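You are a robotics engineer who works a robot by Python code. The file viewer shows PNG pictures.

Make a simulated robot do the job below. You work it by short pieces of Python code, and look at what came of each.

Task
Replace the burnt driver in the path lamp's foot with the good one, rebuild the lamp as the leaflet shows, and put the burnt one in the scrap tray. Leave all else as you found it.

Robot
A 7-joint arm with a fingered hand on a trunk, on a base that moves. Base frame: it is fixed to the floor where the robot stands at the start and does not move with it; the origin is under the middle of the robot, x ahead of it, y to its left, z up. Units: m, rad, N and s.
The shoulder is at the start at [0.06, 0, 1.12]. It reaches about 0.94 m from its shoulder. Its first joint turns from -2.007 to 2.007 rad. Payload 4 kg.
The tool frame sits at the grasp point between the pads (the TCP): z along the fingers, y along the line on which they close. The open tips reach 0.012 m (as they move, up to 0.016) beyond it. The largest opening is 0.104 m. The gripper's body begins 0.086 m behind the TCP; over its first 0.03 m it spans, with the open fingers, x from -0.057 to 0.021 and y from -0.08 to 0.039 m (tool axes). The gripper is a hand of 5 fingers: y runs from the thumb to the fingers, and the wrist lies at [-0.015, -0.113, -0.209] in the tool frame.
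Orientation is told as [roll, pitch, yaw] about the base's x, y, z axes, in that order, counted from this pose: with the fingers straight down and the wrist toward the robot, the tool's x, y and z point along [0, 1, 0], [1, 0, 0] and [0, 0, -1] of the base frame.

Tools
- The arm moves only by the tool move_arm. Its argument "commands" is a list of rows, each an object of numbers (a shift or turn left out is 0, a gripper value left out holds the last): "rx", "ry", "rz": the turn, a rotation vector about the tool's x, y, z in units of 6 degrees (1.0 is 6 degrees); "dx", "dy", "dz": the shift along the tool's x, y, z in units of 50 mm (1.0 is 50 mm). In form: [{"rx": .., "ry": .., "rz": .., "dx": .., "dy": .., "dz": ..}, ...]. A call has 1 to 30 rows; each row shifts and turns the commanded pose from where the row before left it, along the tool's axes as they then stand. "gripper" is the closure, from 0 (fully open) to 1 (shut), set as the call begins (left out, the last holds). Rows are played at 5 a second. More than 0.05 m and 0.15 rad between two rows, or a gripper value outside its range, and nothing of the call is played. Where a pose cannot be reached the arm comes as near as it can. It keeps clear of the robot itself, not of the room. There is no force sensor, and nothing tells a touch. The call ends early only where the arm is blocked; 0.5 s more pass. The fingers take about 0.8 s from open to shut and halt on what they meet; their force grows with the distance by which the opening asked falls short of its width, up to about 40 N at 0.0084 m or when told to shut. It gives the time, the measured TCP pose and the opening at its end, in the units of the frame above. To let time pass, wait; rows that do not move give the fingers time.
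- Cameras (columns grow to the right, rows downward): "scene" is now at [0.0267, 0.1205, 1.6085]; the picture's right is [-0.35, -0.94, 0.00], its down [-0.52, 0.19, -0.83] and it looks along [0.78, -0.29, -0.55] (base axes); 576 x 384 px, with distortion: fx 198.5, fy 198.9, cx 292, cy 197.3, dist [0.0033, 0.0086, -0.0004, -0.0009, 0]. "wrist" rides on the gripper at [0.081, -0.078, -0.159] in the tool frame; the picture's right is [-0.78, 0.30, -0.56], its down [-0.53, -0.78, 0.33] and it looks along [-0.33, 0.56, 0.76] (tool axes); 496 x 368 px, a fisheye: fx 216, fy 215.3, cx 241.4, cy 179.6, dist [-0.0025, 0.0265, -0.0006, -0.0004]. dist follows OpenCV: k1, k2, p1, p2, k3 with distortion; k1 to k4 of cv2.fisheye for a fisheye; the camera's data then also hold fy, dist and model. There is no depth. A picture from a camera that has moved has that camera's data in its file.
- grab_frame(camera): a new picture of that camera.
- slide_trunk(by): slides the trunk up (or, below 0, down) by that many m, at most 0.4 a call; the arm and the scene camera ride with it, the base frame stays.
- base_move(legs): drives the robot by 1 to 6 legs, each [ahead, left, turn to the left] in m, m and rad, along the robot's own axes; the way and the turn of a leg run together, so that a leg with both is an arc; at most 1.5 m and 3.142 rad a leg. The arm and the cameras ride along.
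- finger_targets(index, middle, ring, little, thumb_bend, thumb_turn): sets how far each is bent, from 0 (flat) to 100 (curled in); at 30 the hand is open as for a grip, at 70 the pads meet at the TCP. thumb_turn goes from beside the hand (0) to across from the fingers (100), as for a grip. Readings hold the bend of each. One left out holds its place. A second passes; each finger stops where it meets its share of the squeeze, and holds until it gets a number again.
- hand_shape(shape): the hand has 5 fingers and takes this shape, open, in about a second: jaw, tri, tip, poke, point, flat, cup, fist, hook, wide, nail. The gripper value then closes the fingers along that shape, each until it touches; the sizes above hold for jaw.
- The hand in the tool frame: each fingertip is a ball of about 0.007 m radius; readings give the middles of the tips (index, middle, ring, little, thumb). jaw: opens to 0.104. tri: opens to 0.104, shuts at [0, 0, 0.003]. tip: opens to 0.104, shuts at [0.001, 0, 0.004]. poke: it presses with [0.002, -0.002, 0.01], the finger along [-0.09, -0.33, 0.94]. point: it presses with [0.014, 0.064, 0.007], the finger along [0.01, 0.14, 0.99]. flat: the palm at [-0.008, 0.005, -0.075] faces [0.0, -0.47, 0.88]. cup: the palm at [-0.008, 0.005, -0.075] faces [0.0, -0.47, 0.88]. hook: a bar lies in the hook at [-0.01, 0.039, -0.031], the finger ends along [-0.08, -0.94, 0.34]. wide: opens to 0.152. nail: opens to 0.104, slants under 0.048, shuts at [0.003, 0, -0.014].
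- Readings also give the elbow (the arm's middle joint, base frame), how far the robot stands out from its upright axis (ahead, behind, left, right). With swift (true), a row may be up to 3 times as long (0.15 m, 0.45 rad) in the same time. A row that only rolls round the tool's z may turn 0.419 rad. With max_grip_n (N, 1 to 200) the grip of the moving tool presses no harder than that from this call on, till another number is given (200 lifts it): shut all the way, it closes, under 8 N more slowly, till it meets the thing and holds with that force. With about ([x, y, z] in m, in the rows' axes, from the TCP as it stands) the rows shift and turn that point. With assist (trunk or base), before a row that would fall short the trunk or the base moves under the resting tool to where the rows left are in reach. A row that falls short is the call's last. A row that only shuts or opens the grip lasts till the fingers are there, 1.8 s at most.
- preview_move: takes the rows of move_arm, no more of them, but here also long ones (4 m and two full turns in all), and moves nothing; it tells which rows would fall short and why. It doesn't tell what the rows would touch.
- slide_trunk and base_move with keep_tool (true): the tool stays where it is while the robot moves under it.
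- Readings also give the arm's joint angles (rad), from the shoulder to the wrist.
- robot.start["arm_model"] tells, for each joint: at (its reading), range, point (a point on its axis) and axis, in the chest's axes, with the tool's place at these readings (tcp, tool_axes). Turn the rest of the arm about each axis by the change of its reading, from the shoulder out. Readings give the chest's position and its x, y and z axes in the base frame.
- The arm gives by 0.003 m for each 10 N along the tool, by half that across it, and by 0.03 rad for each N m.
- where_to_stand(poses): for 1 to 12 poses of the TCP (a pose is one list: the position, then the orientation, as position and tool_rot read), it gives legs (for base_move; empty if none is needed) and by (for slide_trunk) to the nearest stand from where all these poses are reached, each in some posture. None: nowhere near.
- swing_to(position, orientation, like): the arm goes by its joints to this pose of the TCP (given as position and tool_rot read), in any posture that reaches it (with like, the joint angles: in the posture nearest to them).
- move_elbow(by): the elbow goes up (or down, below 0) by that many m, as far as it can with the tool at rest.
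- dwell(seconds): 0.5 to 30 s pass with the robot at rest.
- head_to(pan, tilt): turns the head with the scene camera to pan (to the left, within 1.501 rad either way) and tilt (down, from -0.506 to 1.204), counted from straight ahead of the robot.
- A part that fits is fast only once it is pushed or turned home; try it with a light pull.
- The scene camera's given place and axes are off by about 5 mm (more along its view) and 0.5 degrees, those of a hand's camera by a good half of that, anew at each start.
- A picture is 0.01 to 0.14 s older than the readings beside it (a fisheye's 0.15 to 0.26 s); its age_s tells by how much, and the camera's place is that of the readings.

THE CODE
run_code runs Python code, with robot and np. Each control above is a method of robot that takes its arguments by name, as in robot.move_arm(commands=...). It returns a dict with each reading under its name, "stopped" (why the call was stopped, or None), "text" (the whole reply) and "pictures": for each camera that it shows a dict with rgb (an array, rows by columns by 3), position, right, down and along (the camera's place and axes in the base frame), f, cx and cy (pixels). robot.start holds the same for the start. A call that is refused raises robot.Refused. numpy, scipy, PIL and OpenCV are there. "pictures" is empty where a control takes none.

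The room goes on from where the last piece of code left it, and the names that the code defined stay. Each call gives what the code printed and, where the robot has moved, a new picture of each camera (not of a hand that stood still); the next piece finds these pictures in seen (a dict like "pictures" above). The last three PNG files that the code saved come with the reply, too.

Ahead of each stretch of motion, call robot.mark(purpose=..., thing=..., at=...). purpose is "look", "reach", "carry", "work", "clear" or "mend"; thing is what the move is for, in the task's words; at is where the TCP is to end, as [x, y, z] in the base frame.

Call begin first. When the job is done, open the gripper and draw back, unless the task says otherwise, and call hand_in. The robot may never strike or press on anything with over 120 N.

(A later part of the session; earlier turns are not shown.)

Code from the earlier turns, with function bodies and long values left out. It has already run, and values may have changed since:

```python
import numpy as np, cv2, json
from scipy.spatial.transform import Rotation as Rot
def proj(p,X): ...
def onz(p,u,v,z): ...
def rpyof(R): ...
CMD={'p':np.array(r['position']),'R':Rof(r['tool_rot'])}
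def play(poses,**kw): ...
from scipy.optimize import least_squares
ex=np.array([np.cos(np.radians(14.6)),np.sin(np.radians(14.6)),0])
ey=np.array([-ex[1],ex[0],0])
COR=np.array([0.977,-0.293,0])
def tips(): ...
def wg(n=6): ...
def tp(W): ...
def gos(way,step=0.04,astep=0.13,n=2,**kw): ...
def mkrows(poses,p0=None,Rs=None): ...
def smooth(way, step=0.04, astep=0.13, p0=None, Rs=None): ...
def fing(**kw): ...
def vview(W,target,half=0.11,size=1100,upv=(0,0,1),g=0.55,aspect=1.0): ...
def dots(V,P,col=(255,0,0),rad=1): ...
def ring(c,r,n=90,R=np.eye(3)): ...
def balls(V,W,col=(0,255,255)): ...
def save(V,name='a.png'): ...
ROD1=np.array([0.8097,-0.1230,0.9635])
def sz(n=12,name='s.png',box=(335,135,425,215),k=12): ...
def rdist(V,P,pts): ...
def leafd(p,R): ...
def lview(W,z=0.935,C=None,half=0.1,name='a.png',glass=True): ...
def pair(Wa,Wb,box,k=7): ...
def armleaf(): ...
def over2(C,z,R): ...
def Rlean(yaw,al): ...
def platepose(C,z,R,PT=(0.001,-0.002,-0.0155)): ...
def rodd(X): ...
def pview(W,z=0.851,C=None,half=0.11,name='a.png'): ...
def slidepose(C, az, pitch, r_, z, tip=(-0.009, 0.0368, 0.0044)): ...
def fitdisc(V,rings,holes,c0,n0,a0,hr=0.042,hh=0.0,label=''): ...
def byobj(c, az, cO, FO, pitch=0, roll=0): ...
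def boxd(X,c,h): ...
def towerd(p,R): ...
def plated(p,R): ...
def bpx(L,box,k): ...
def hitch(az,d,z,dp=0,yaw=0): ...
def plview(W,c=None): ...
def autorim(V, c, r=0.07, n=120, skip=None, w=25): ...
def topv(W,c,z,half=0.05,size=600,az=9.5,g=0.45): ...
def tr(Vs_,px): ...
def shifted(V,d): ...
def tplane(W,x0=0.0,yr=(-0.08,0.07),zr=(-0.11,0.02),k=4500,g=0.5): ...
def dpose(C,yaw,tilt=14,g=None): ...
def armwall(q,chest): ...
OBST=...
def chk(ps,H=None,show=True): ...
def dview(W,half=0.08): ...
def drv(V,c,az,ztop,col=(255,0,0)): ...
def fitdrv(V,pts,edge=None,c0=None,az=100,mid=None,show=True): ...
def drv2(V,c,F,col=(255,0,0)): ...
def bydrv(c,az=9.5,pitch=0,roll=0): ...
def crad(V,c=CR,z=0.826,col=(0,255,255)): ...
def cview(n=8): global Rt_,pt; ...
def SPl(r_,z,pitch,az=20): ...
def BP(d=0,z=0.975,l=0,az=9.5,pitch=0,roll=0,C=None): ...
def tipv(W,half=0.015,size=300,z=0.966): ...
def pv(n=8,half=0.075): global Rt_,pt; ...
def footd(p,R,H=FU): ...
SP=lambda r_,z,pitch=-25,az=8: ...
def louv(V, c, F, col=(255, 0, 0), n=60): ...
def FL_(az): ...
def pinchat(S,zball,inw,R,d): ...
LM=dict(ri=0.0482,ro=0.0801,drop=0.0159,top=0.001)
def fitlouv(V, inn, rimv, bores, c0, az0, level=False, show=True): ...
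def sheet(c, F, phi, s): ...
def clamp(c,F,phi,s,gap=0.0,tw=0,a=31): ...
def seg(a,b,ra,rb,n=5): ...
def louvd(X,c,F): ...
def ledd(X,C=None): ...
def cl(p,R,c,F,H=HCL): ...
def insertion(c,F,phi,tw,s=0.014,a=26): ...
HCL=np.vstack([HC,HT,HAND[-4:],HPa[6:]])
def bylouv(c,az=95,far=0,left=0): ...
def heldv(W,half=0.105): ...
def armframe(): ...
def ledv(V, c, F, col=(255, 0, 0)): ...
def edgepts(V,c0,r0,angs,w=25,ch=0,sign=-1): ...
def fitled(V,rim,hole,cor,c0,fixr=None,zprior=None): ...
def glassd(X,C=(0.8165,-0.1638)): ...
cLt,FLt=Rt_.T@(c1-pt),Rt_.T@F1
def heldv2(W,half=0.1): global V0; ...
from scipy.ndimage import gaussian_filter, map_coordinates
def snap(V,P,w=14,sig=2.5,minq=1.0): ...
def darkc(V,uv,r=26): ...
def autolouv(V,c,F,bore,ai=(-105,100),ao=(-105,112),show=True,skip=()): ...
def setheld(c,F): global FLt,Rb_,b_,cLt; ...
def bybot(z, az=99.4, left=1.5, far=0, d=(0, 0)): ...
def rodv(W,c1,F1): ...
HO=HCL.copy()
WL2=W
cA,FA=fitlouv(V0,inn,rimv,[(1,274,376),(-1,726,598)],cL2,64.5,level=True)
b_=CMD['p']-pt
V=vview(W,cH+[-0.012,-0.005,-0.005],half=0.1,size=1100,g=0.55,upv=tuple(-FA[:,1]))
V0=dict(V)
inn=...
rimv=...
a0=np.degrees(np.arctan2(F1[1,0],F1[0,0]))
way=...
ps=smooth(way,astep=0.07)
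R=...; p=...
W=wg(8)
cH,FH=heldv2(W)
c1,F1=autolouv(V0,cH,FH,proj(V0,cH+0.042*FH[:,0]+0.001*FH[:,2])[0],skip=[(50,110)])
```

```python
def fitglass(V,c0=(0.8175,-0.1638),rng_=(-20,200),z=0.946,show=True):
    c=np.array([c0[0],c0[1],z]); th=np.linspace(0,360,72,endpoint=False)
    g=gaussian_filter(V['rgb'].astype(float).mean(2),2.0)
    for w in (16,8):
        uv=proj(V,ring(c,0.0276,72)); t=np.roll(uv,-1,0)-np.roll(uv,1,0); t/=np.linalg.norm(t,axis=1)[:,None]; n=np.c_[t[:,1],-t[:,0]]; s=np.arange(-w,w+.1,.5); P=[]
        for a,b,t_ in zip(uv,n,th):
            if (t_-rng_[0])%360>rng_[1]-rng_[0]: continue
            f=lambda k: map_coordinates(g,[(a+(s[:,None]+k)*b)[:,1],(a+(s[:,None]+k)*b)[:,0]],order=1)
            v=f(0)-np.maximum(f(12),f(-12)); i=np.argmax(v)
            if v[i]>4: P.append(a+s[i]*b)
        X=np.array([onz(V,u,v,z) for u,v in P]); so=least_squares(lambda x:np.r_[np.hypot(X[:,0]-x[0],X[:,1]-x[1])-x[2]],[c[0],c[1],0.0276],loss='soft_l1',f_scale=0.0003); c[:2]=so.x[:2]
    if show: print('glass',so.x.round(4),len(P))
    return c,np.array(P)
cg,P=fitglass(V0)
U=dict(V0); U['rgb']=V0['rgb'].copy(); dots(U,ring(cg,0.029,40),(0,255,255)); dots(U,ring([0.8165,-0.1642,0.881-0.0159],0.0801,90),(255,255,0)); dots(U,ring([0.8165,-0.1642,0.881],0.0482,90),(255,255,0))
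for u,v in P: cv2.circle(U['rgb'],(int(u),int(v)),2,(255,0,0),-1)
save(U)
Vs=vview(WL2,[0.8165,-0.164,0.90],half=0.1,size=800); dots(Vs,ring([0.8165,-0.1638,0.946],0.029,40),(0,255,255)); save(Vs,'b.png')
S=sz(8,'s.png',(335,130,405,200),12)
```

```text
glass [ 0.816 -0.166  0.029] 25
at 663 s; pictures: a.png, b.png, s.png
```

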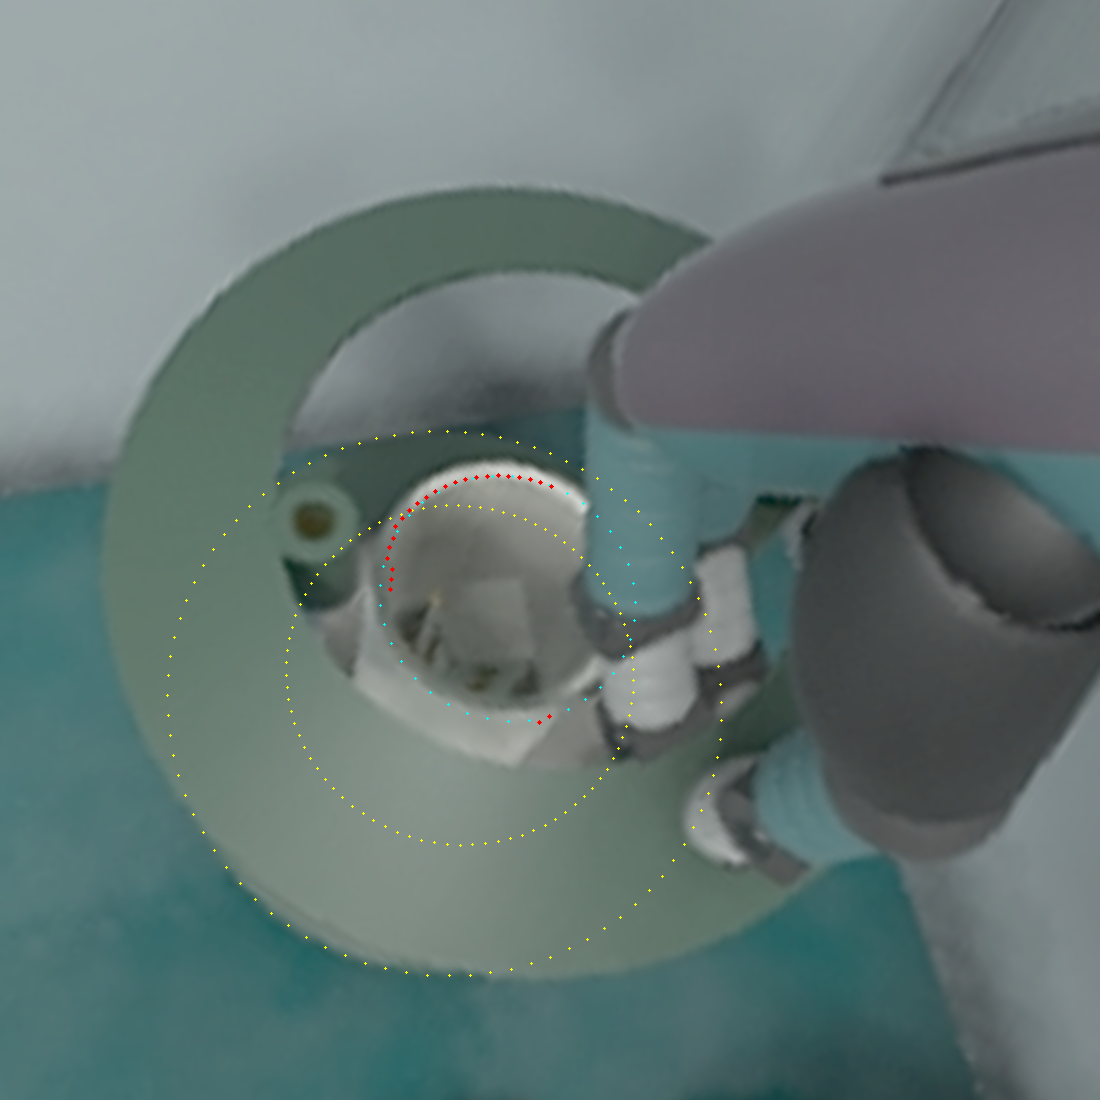

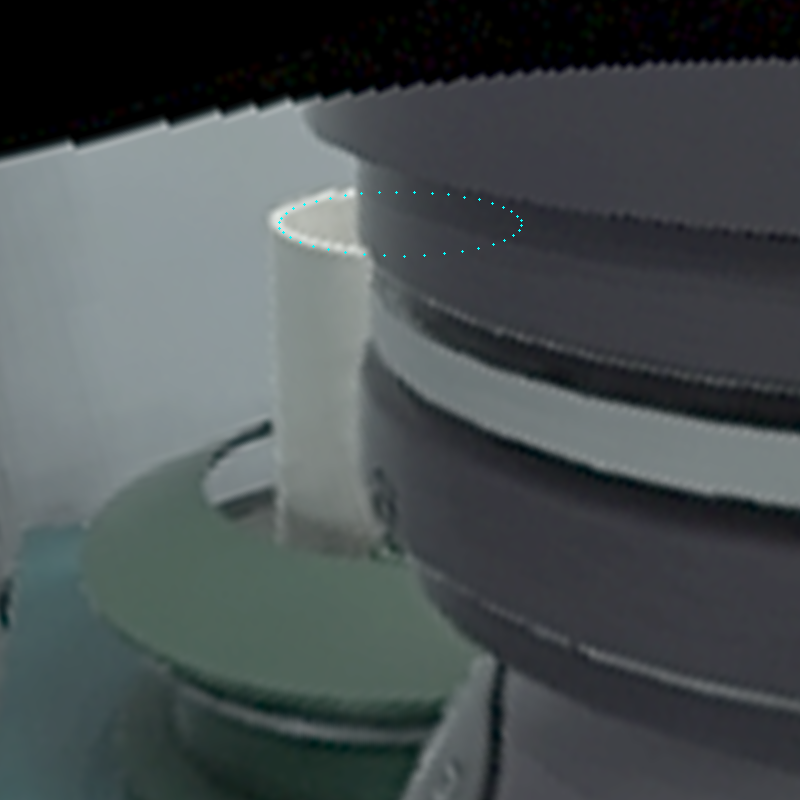

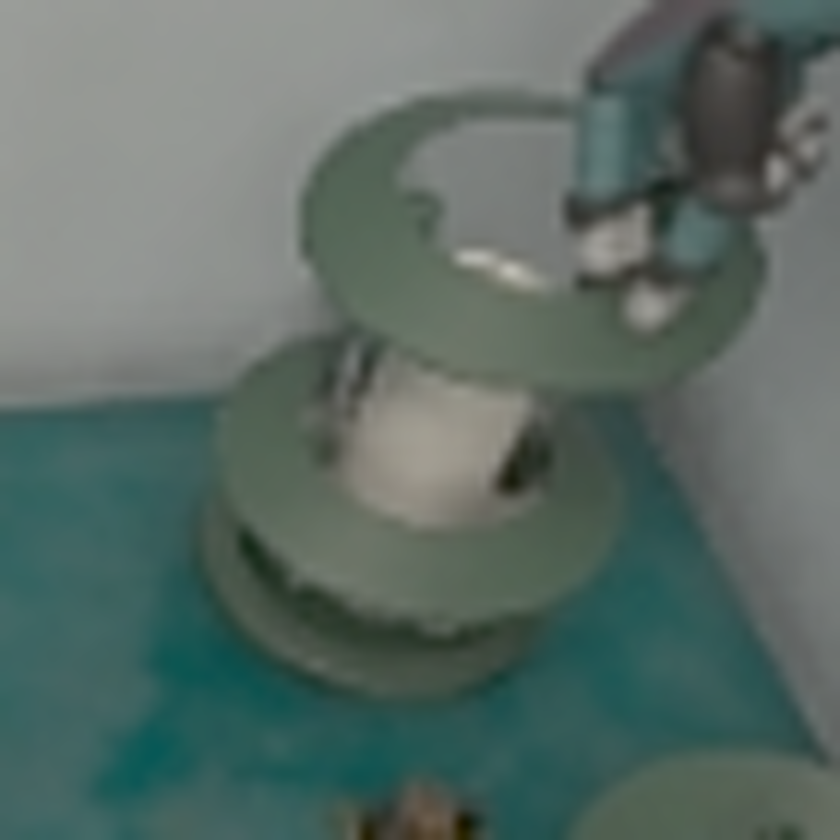

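```python
setheld(c1,F1); dd=(0.0010,-0.0002)
gos([bybot(0.9675,d=dd)],step=0.006,n=1)
wg(2); W=wg(8); pt,Rt_=tp(W); cH,FH=heldv2(W)
c1,F1=autolouv(V0,cH,FH,proj(V0,cH+0.042*FH[:,0]+0.001*FH[:,2])[0],skip=[(50,110)]); rodv(W,c1,F1)
```

```text
t 664.3 pos [0.7551, -0.1978, 0.9994] rpy [ 3.3 29.4 26.5] open 0.0001 stopped None
   q [0.41, 1.047, 0.435, 0.742, -0.264, 1.319, -0.569] elbow [0.4259, -0.1794, 1.293] bend [57.0, 58.0, 95.0, 96.0, 74.0, 100.0]
   err mm [-0.5  0.1  1.9] deg [ 0.1  -0.06  0.11]
true [ 0.755  -0.198   0.9983] [ 3.19 29.43 26.36] minus cmd [-0.6 -0.1  0.8]
held [ 0.8166 -0.1621  0.9942]
louvre c [ 0.8166 -0.1622  0.994 ] az 100.1 left-down 1.2 far-down 0.1 rms 2.0 sleeves [ 0.8093 -0.1209  0.9932] [ 0.824  -0.2036  0.9948]
  bottoms [array([ 0.8094, -0.1214,  0.9667]), array([ 0.824 , -0.2041,  0.9684])]
at 664 s; pictures: scene, wrist, a.png, b.png
```

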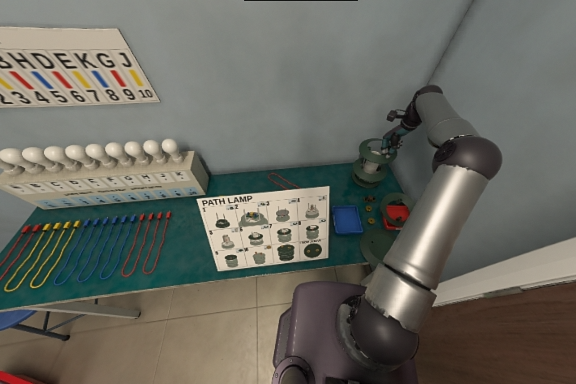

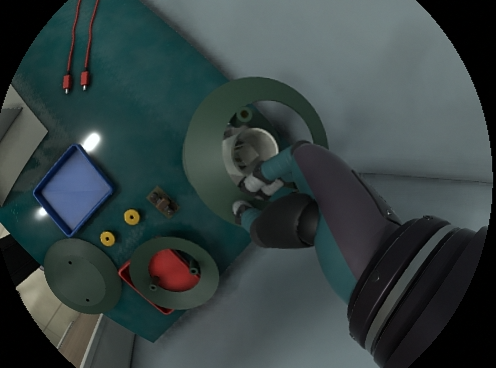

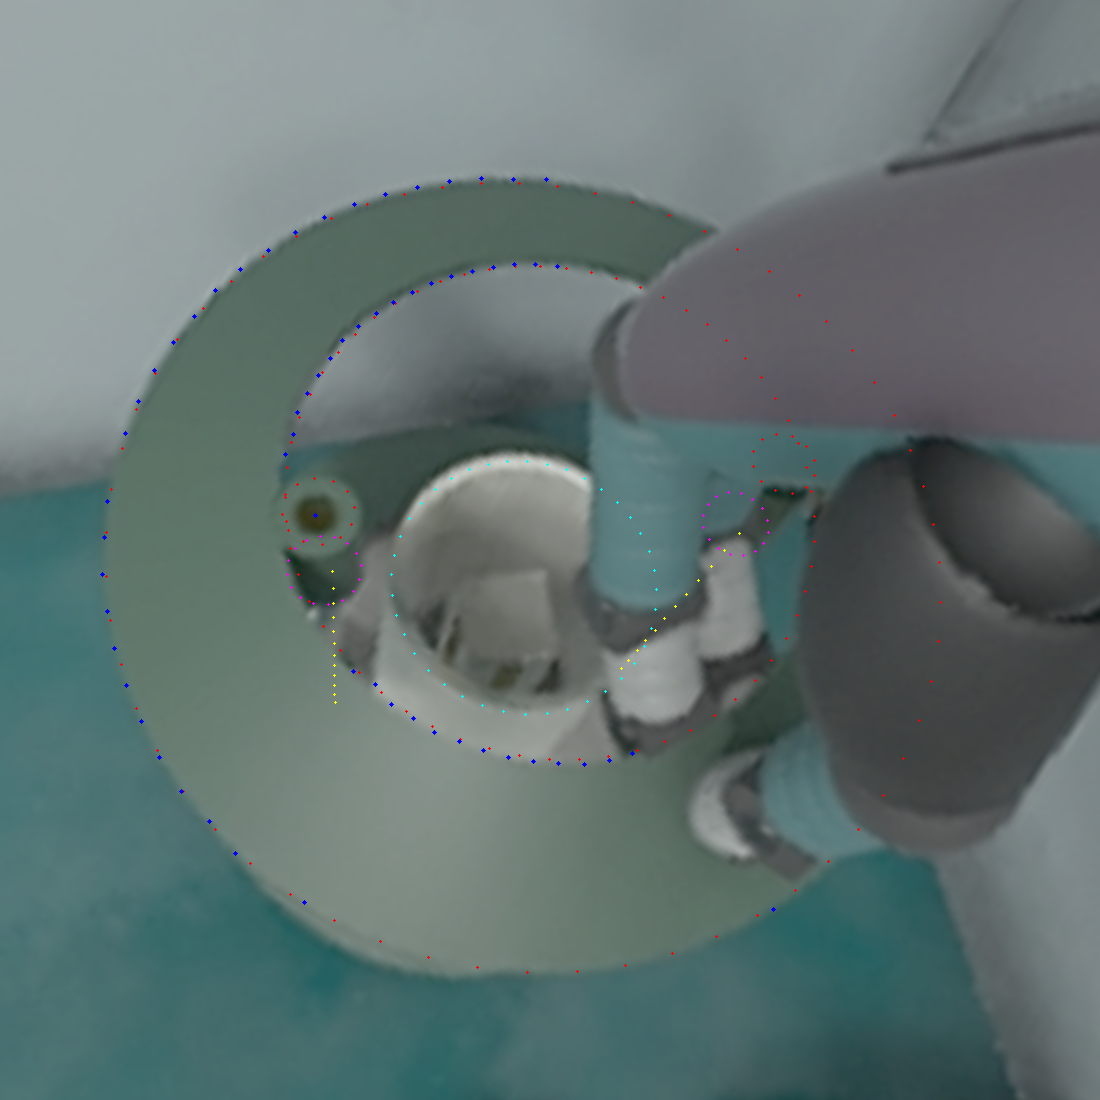

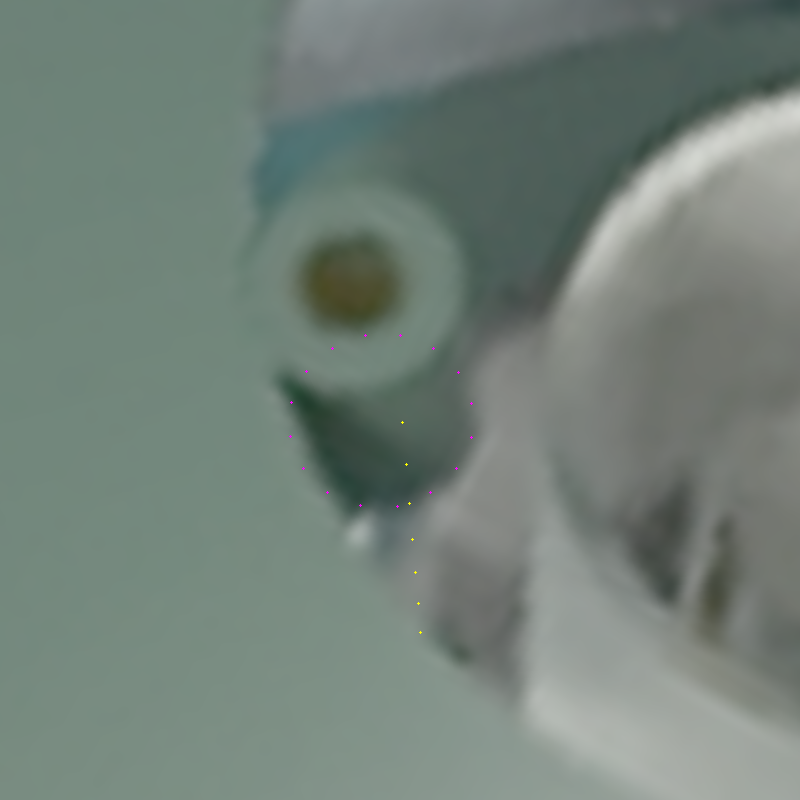

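```python
setheld(c1,F1); dd=(0.0007,0.0001)
ps=[bybot(z,az=99.6,d=dd) for z in (0.967,0.9665,0.965,0.963,0.961,0.959)]
play(ps+[ps[-1]]); tips()
wg(2); W=wg(8); pt,Rt_=tp(W); cH,FH=heldv2(W)
c1,F1=autolouv(V0,cH,FH,proj(V0,cH+0.042*FH[:,0]+0.001*FH[:,2])[0],skip=[(50,110)]); rodv(W,c1,F1)
```

```text
t 665.8 pos [0.7562, -0.1978, 0.9916] rpy [ 2.9 29.7 25.6] open 0.0001 stopped None
   q [0.405, 1.054, 0.428, 0.747, -0.269, 1.307, -0.559] elbow [0.4257, -0.1812, 1.2917] bend [57.0, 58.0, 95.0, 96.0, 74.0, 100.0]
   err mm [0.4 0.8 1.5] deg [-0.03  0.23 -0.09]
tips [[0.0053, 0.0208, 0.0059], [-0.0109, 0.0206, 0.0055], [-0.0253, -0.0075, -0.0554], [-0.0359, -0.0083, -0.0619], [0.0049, 0.009, -0.0022]] open 0.0001
true [ 0.7559 -0.2001  0.9917] [ 2.73 29.56 25.51] minus cmd [ 0.1 -1.5  1.6]
held [ 0.8179 -0.165   0.9872]
louvre c [ 0.818  -0.1648  0.987 ] az 99.2 left-down 1.9 far-down -0.2 rms 1.6 sleeves [ 0.8113 -0.1233  0.9856] [ 0.8248 -0.2062  0.9884]
  bottoms [array([ 0.8115, -0.1242,  0.9591]), array([ 0.825 , -0.2071,  0.9619])]
at 666 s; pictures: scene, wrist, a.png, b.png
```

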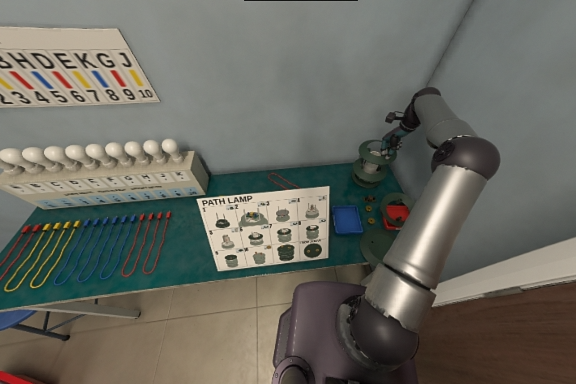

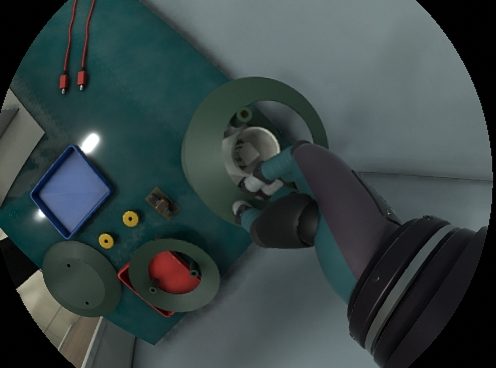

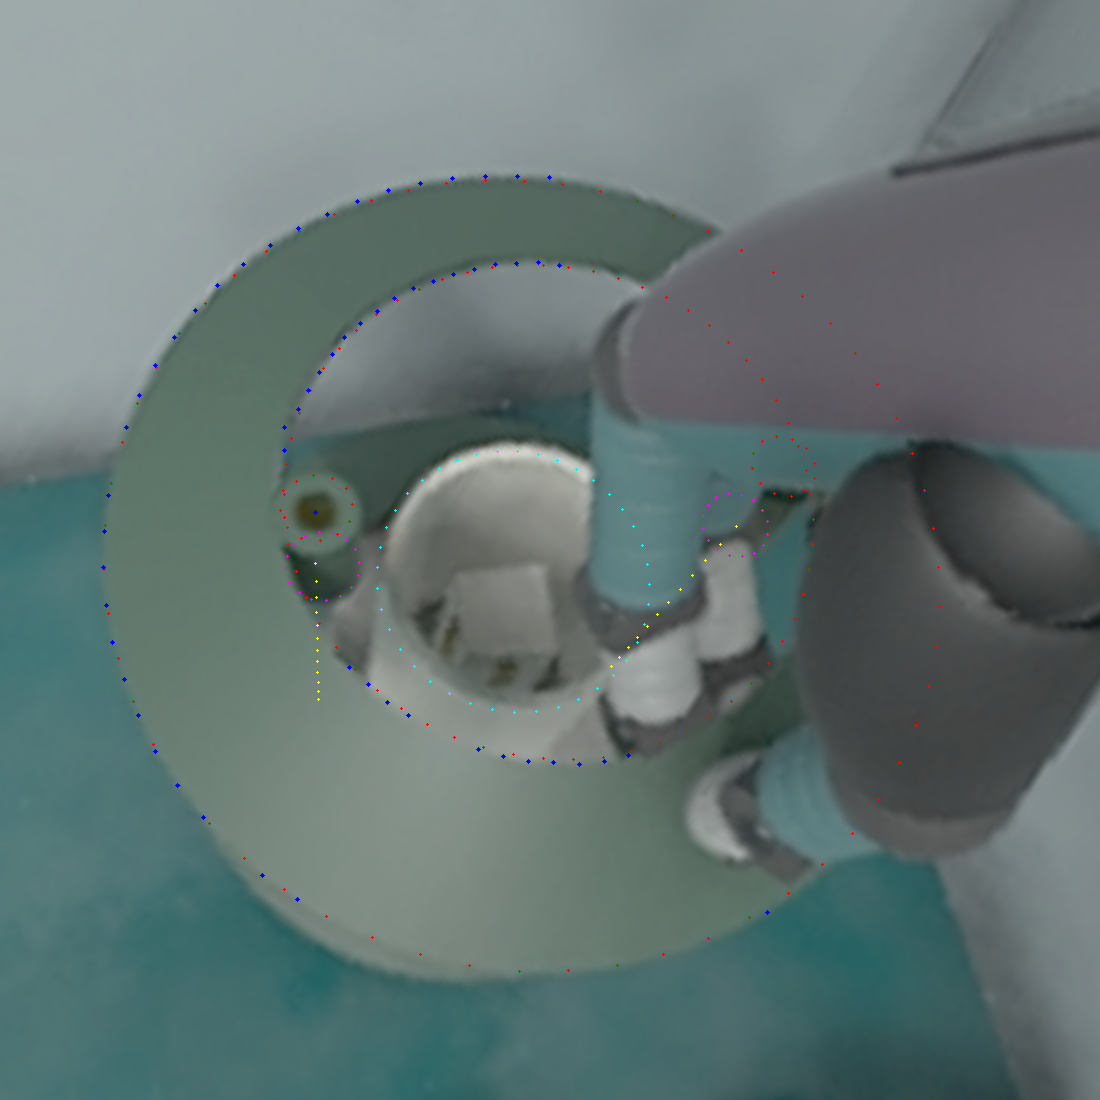

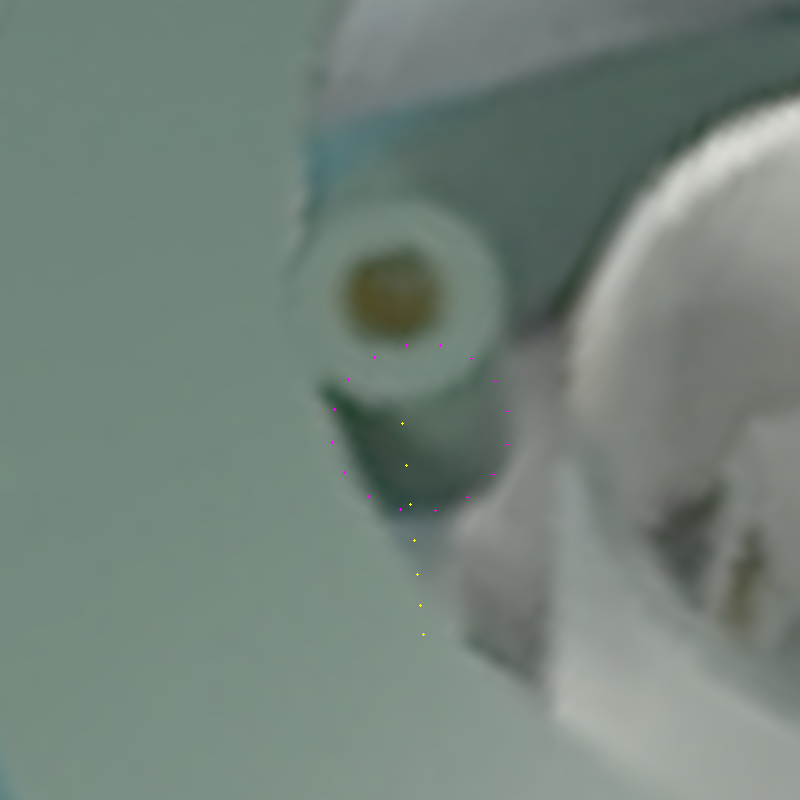

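```python
d2=(0.0003,0.0007)
ps=[bybot(z,az=99.6,left=l,d=d2) for z,l in ((0.955,1.2),(0.951,0.8))]
play(ps+[ps[-1]])
wg(2); W=wg(4); pt,Rt_=tp(W); cH,FH=heldv2(W)
c1,F1=autolouv(V0,cH,FH,proj(V0,cH+0.042*FH[:,0]+0.001*FH[:,2])[0],skip=[(50,110)])
dev=np.degrees(Rot.from_matrix(F1@FH.T).magnitude()); print('dev',dev)
if dev<2.0:
    ps=[bybot(z,az=99.6,left=l,d=d2) for z,l in ((0.946,0.5),(0.941,0.3),(0.937,0.2),(0.934,0.2))]
    p,R=ps[-1]; X=p-b_+HCL[:,:3]@R.T; print((glassd(X)-HCL[:,3]).min())
    play(ps+[ps[-1]]); tips()
    wg(2); W=wg(8); pt,Rt_=tp(W); cH,FH=heldv2(W)
    c1,F1=autolouv(V0,cH,FH,proj(V0,cH+0.042*FH[:,0]+0.001*FH[:,2])[0],skip=[(50,110)]); rodv(W,c1,F1)
    for ang in (24,):
      h=np.array([np.cos(np.radians(ang)),np.sin(np.radians(ang)),0])
      for a,z in ((0,0),(0.006,0.002),(0.012,0.005),(0.016,0.008),(0.019,0.014),(0.021,0.026)):
        X=pt+a*h+[0,0,z]+HO[:,:3]@Rt_.T; print(ang,a,z,(glassd(X)-HO[:,3]).min().round(4),(louvd(X[:30],c1,F1)-HO[:30,3]).min().round(4),(OBST['rods'](X)-HO[:,3]).min().round(4),np.linalg.norm(X[[0,15],:2]-c1[:2],axis=1).round(4))
```

```text
t 666.8 pos [0.7566, -0.1985, 0.9822] rpy [ 3.6 29.4 25.9] open 0.0001 stopped None
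   q [0.412, 1.068, 0.431, 0.749, -0.262, 1.295, -0.564] elbow [0.4284, -0.181, 1.2868] bend [57.0, 58.0, 95.0, 96.0, 74.0, 100.0]
   err mm [ 1.1 -0.1  0.9] deg [ 0.01  0.08 -0.17]
true [ 0.755  -0.1966  0.9829] [ 3.64 29.39 26.04] minus cmd [-0.5  1.7  1.6]
held [ 0.817  -0.1614  0.9787]
louvre c [ 0.817  -0.1613  0.9785] az 99.3 left-down 1.1 far-down -0.2 rms 1.7 sleeves [ 0.8102 -0.1198  0.9777] [ 0.8239 -0.2027  0.9793]
  bottoms [array([ 0.8104, -0.1203,  0.9512]), array([ 0.824 , -0.2032,  0.9528])]
dev 0.5059852794922789
0.007221006219004298
t 667.9 pos [0.7557, -0.2, 0.9653] rpy [ 4.  28.9 26.3] open 0.0001 stopped None
   q [0.421, 1.082, 0.431, 0.775, -0.258, 1.255, -0.571] elbow [0.4296, -0.1863, 1.2851] bend [57.0, 58.0, 95.0, 96.0, 74.0, 100.0]
   err mm [ 0.2 -1.3  1.7] deg [-0.11 -0.29  0.07]
tips [[0.0053, 0.0208, 0.0059], [-0.0109, 0.0206, 0.0055], [-0.0253, -0.0075, -0.0554], [-0.0359, -0.0083, -0.0619], [0.0049, 0.009, -0.0022]] open 0.0001
true [ 0.7553 -0.1994  0.9655] [ 4.   28.99 26.13] minus cmd [-0.2 -0.7  1.9]
held [ 0.8173 -0.1642  0.9618]
louvre c [ 0.8173 -0.1637  0.9612] az 97.7 left-down 1.2 far-down -0.4 rms 5.8 sleeves [ 0.8117 -0.1221  0.9603] [ 0.8229 -0.2054  0.9621]
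  bottoms [array([ 0.812 , -0.1227,  0.9338]), array([ 0.8232, -0.2059,  0.9356])]
24 0 0 0.0063 -0.0006 0.0155 [0.0493 0.0511]
24 0.006 0.002 0.0047 0.0016 0.0152 [0.0433 0.0454]
24 0.012 0.005 0.0042 0.0031 0.0155 [0.0373 0.0398]
24 0.016 0.008 0.0048 0.0049 0.0159 [0.0333 0.0361]
24 0.019 0.014 0.0097 0.007 0.0171 [0.0303 0.0333]
24 0.021 0.026 0.0213 0.0135 0.0215 [0.0283 0.0315]
at 668 s; pictures: scene, wrist, a.png, b.png
```

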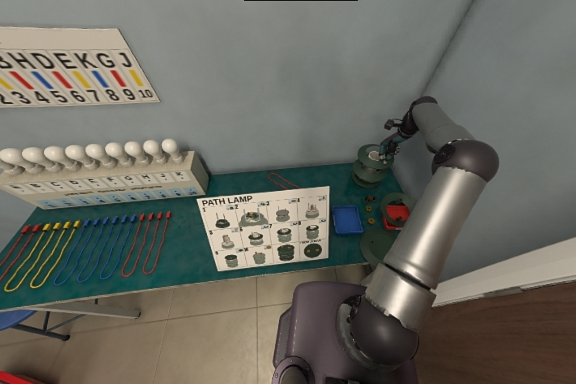

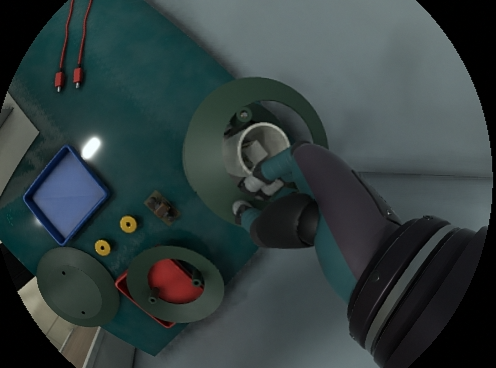

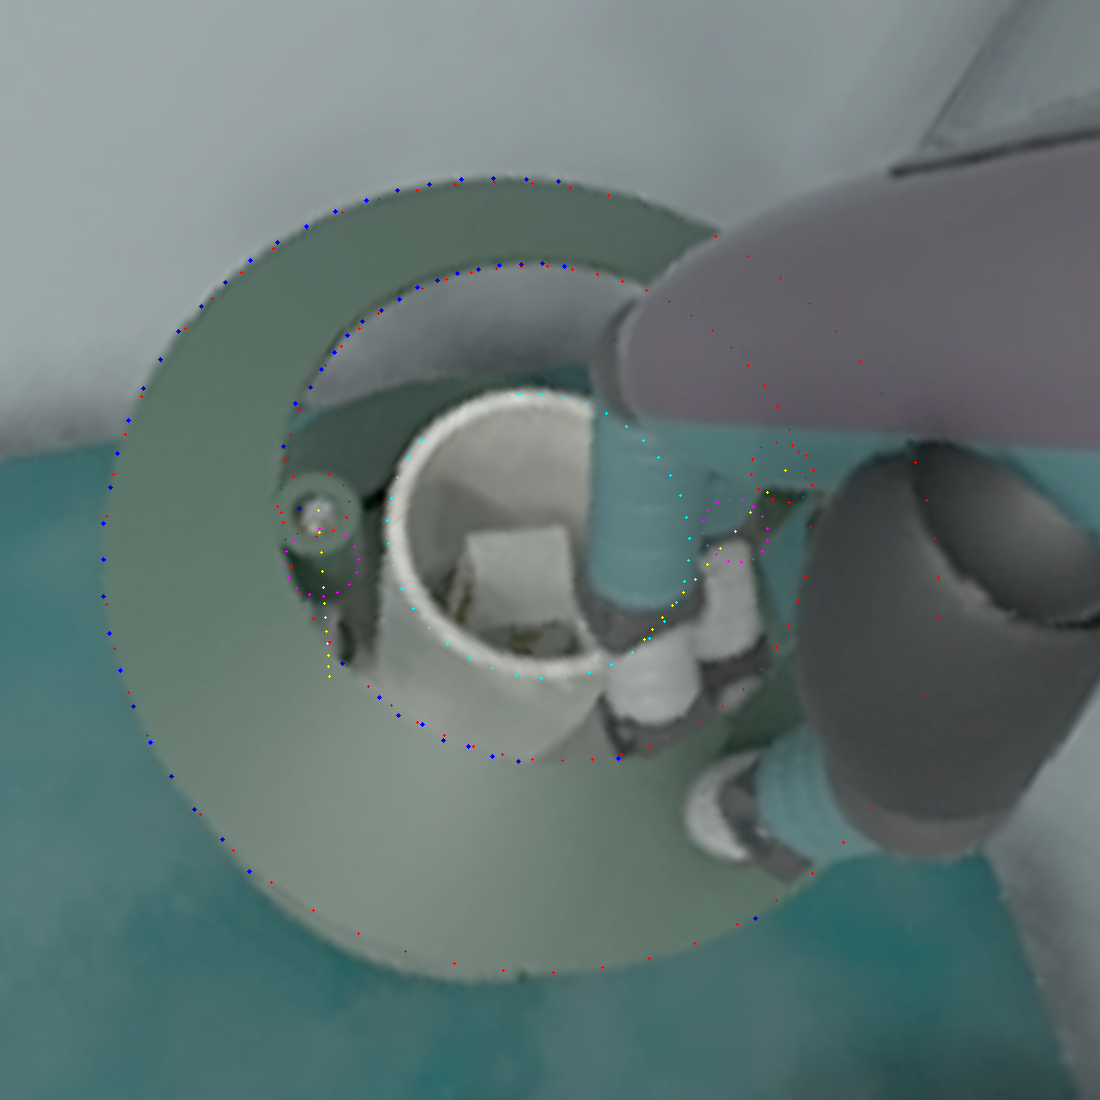

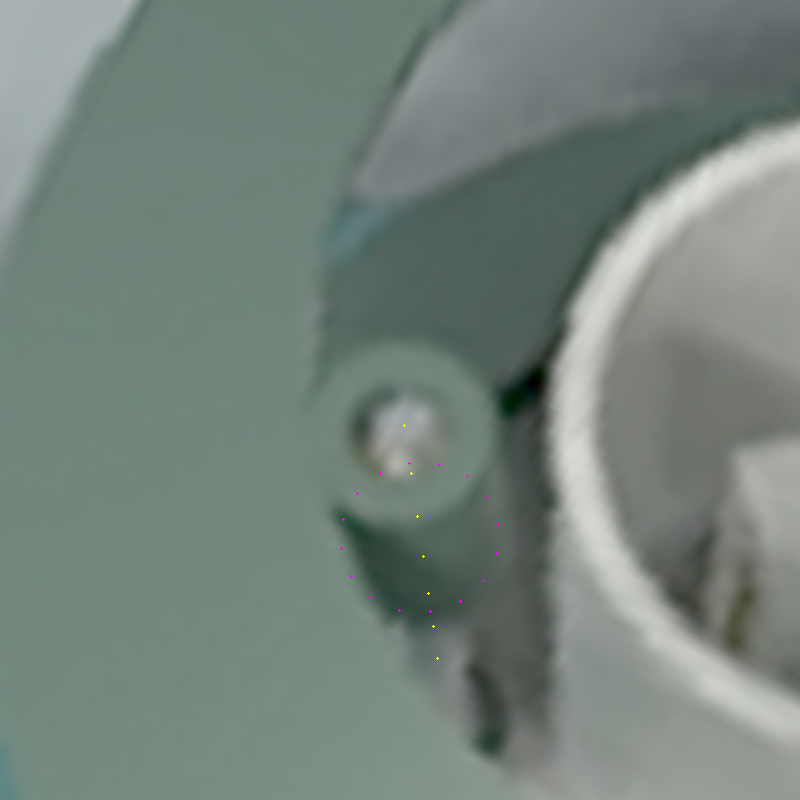

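```python
robot.mark(purpose='clear',thing='louvre',at=list(CMD['p']+[0.018,0.009,0.045]))
fing(index=56,middle=56,thumb_bend=60)
h=np.array([np.cos(np.radians(24)),np.sin(np.radians(24)),0]); p0=CMD['p'].copy(); R_=CMD['R']
ps=[(p0+a*h+[0,0,z],R_) for a,z in ((0.004,0.0015),(0.008,0.0035),(0.012,0.006),(0.016,0.009),(0.019,0.015),(0.021,0.027),(0.021,0.045))]
play(ps); tips()
wg(2); W=wg(8); WA=W; pt,Rt_=tp(W)
V=vview(W,[0.8165,-0.164,0.92],half=0.11,size=1100,g=0.55,upv=(1,0,0)); V0=dict(V); V0['rgb']=V['rgb'].copy(); louv(V,np.array([0.8165,-0.1642,0.909]),FL_(99.4)); dots(V,ring([0.8165,-0.1638,0.946],0.029,40),(0,255,255)); save(V)
S=sz(8,'s.png',(335,130,435,240),9)
V1=vview(W,[0.61,-0.28,0.83],half=0.12,size=1000,g=0.55); save(V1,'b.png')
```

```text
bend [56.0, 57.0, 95.0, 96.0, 66.0, 100.0] open 0.0193 
  tips [[0.0054, 0.0227, 0.0072], [-0.0113, 0.0234, 0.0044], [-0.0253, -0.0075, -0.0554], [-0.0359, -0.0083, -0.0619], [0.0025, -0.0106, 0.0019]] 
  span [0.0338 0.0368 0.0638 0.0745]
t 671.4 pos [0.7751, -0.1903, 1.0097] rpy [ 4.  28.9 26.1] open 0.0318 stopped None
   q [0.361, 1.114, 0.426, 0.574, -0.253, 1.41, -0.567] elbow [0.444, -0.1698, 1.2748] bend [55.0, 56.0, 95.0, 96.0, 60.0, 100.0]
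   err mm [ 0.4 -0.2  1.1] deg [-0.06 -0.27 -0.13]
tips [[0.0055, 0.025, 0.0049], [-0.011, 0.0245, 0.0036], [-0.0253, -0.0075, -0.0554], [-0.0359, -0.0083, -0.0619], [0.0009, -0.0223, 0.0033]] open 0.0318
true [ 0.774  -0.1917  1.0095] [ 4.1  28.96 26.23] minus cmd [-0.8 -1.5  0.9]
at 671 s; pictures: scene, wrist, a.png, s.png, b.png
```

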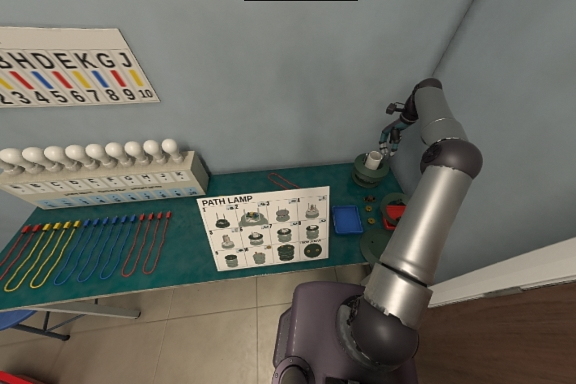

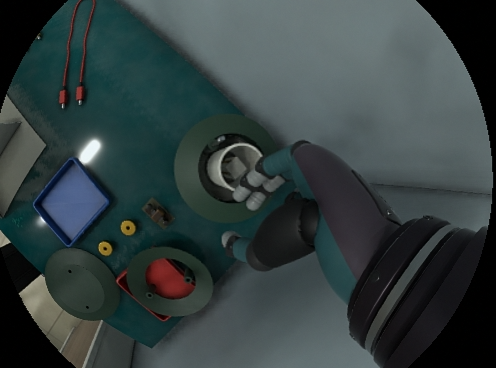

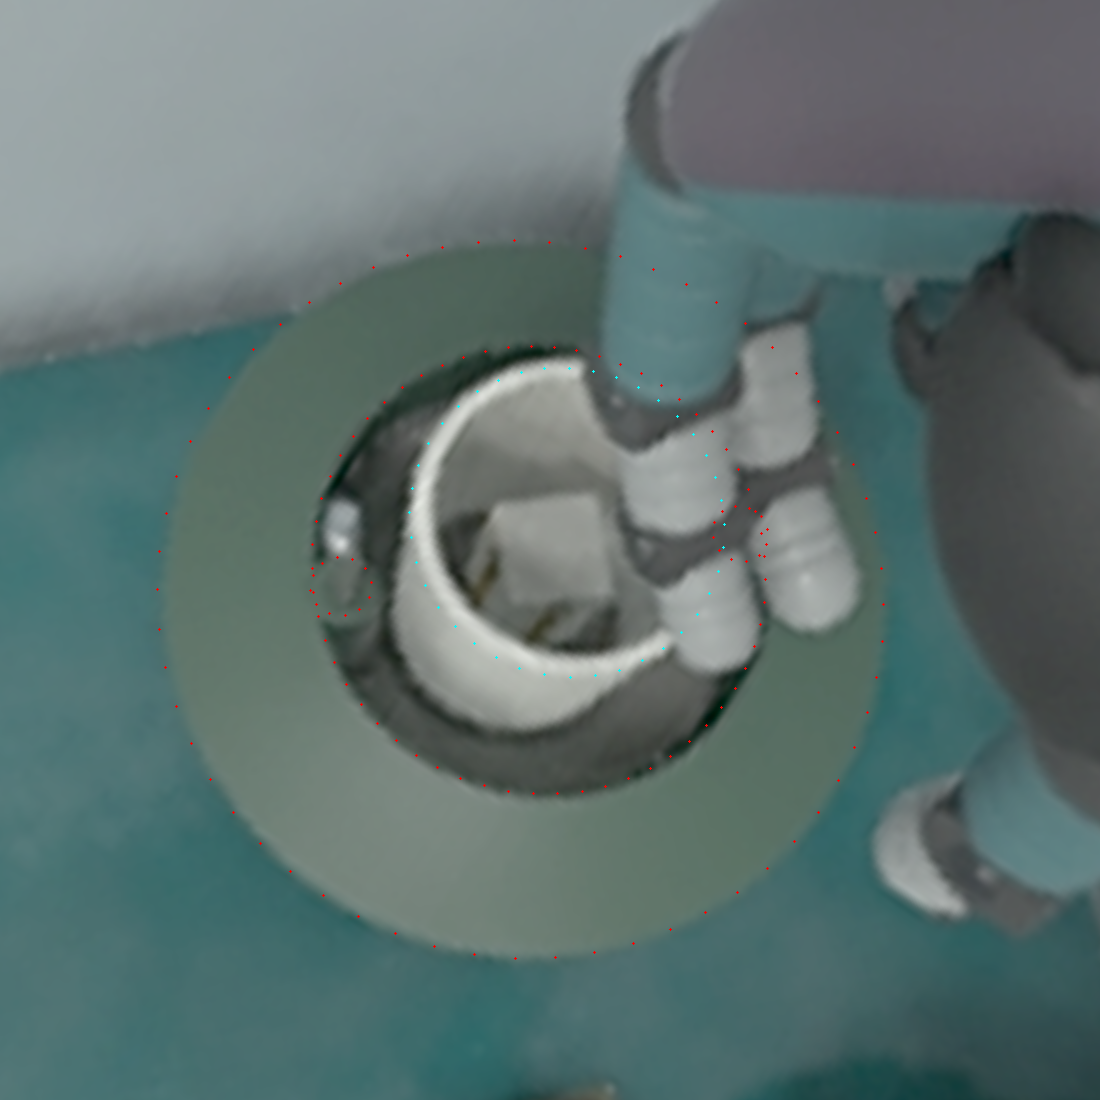

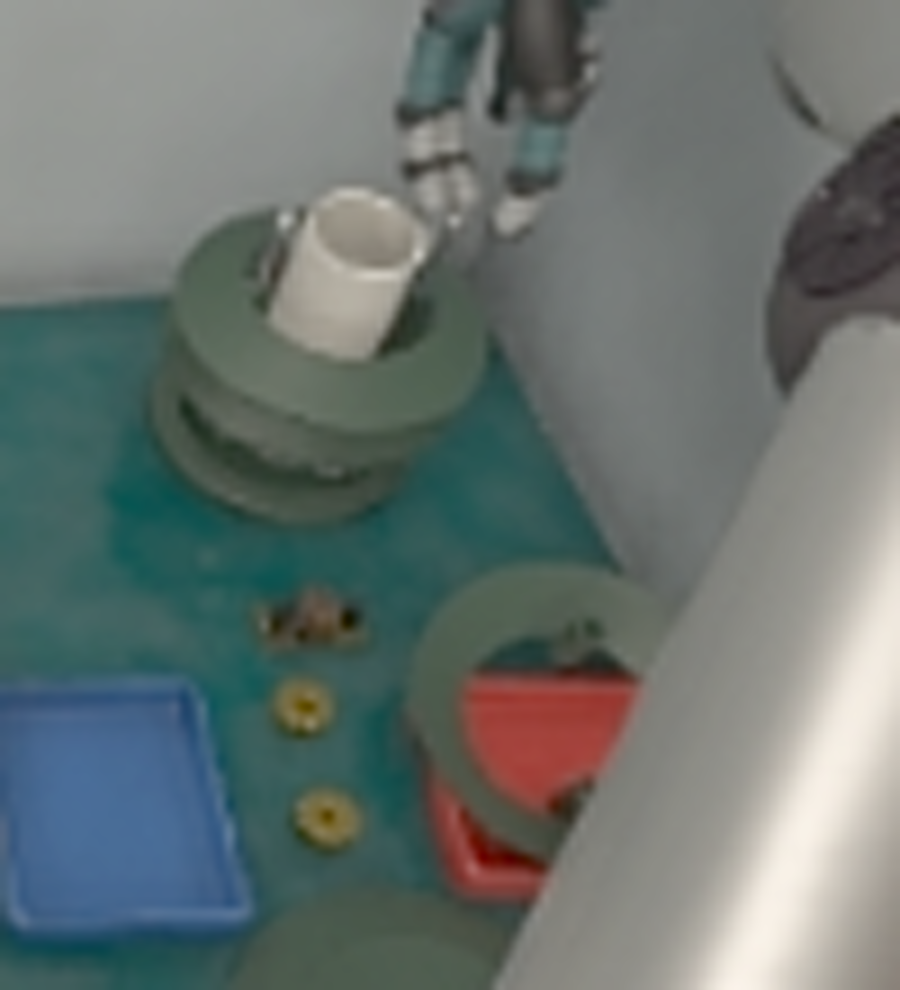

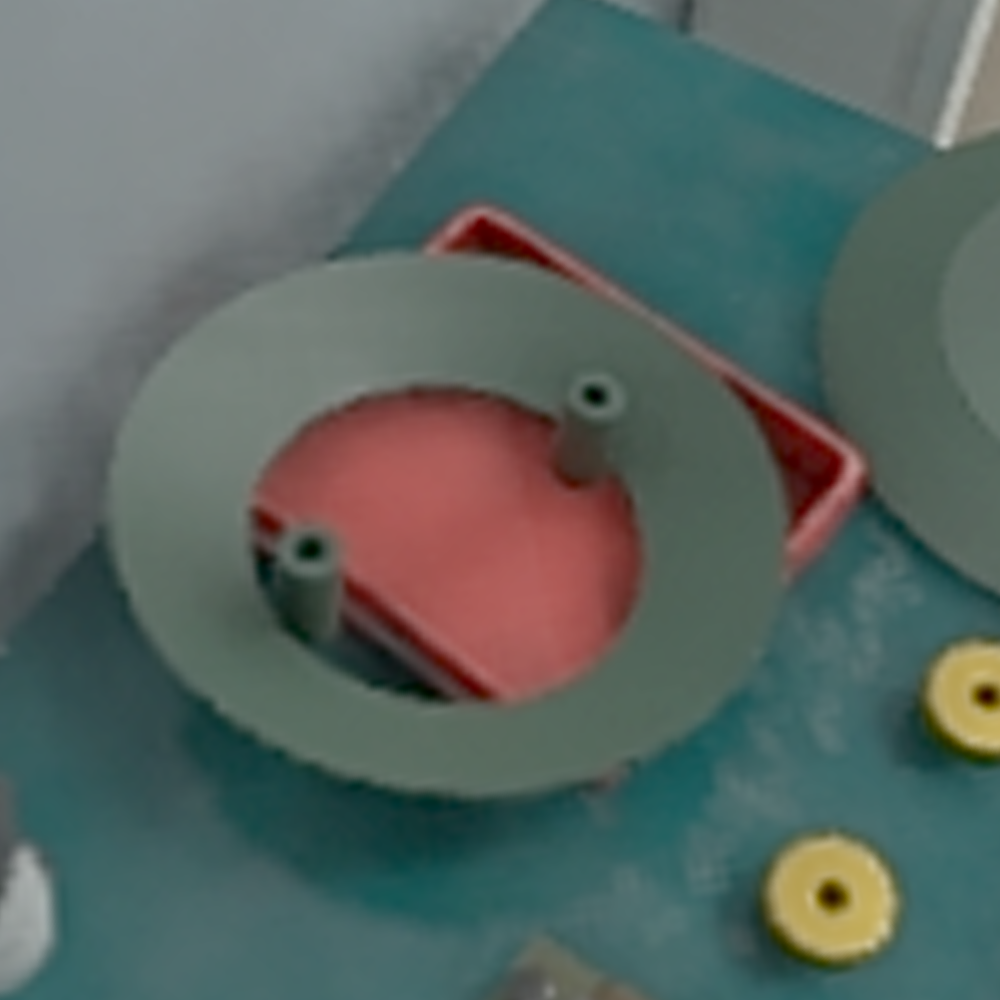

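```python
def fitinv(Vs,c0,az0):
    def un(x): return x[:3],Rot.from_euler('ZYX',[x[3],x[4],180+x[5]],degrees=True).as_matrix()
    def f(x):
        c,F=un(x); r=[]
        for V,inn,rimv,bores in Vs:
            if len(inn): r.append(rdist(V,ring(c,LM['ri'],240,F),np.array(inn,float)))
            if len(rimv): r.append(rdist(V,ring(c-LM['drop']*F[:,2],LM['ro'],240,F),np.array(rimv,float)))
            for s,u,v in bores: r.append(2*(proj(V,c+s*0.042*F[:,0]-0.0265*F[:,2])[0]-[u,v]))
        return np.concatenate(r)
    so=least_squares(f,np.r_[c0,az0,0,0],x_scale=[.001]*3+[1]*3,loss='soft_l1',f_scale=4); c,F=un(so.x)
    print('c',c.round(4),so.x[3:].round(1),'rms %.1f'%np.sqrt((so.fun**2).mean()),'up',(-F[:,2]).round(3)); return c,F
innU=[(252,500),(290,437),(360,398),(440,385),(520,403),(640,520),(640,590),(600,660),(530,698),(450,703),(370,680)]
rimU=[(108,500),(135,395),(215,305),(320,262),(430,251),(540,270),(640,325),(735,405),(785,510),(778,610),(720,700),(620,770),(480,798),(350,778),(220,708),(135,600)]
cU,FU=fitinv([(V1,innU,rimU,[(1,310,549),(-1,596,395)])],[0.62,-0.285,0.82],0)
th=np.radians(np.arange(0,360,30)); R_=ring(cU-LM['drop']*FU[:,2],0.0801,12,FU); print(np.c_[np.degrees(np.arctan2(R_[:,1]-cU[1],R_[:,0]-cU[0])).round(0),R_.round(3),((R_-COR)@ey).round(3)])
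U=dict(V1); U['rgb']=V1['rgb'].copy(); dots(U,ring(cU,0.0482,60,FU)); dots(U,ring(cU-0.0159*FU[:,2],0.0801,60,FU)); save(U)
print('tray corners',[onz(V1,u,v,0.818) for u,v in [(480,200),(868,465),(620,785)]],'tray far wall',[onz(V1,u,v,0.818) for u,v in [(260,525),(470,695)]])
print(ex,ey,COR)
```

```text
c [ 0.622  -0.2859  0.8202] [ -4.7 -10.9   0.8] rms 3.2 up [-0.19   0.003  0.982]
[[-5.00e+00  6.97e-01 -2.92e-01  8.51e-01  7.10e-02]
 [-3.60e+01  6.84e-01 -3.31e-01  8.48e-01  3.70e-02]
 [-6.70e+01  6.53e-01 -3.58e-01  8.42e-01  1.90e-02]
 [-9.70e+01  6.13e-01 -3.66e-01  8.35e-01  2.20e-02]
 [-1.26e+02  5.74e-01 -3.52e-01  8.27e-01  4.50e-02]
 [-1.55e+02  5.48e-01 -3.20e-01  8.22e-01  8.20e-02]
 [ 1.75e+02  5.41e-01 -2.79e-01  8.21e-01  1.23e-01]
 [ 1.46e+02  5.54e-01 -2.40e-01  8.23e-01  1.58e-01]
 [ 1.17e+02  5.85e-01 -2.13e-01  8.29e-01  1.76e-01]
 [ 8.80e+01  6.25e-01 -2.06e-01  8.37e-01  1.73e-01]
 [ 5.80e+01  6.64e-01 -2.20e-01  8.44e-01  1.50e-01]
 [ 2.70e+01  6.90e-01 -2.52e-01  8.49e-01  1.12e-01]]
tray corners [array([ 0.544 , -0.3592,  0.818 ]), array([ 0.5306, -0.2298,  0.818 ]), array([ 0.6362, -0.2119,  0.818 ])] tray far wall [array([ 0.6533, -0.3201,  0.818 ]), array([ 0.6461, -0.2514,  0.818 ])]
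[0.96770917 0.25206936 0.        ] [-0.25206936  0.96770917  0.        ] [ 0.977 -0.293  0.   ]
at 671 s; pictures: a.png
```

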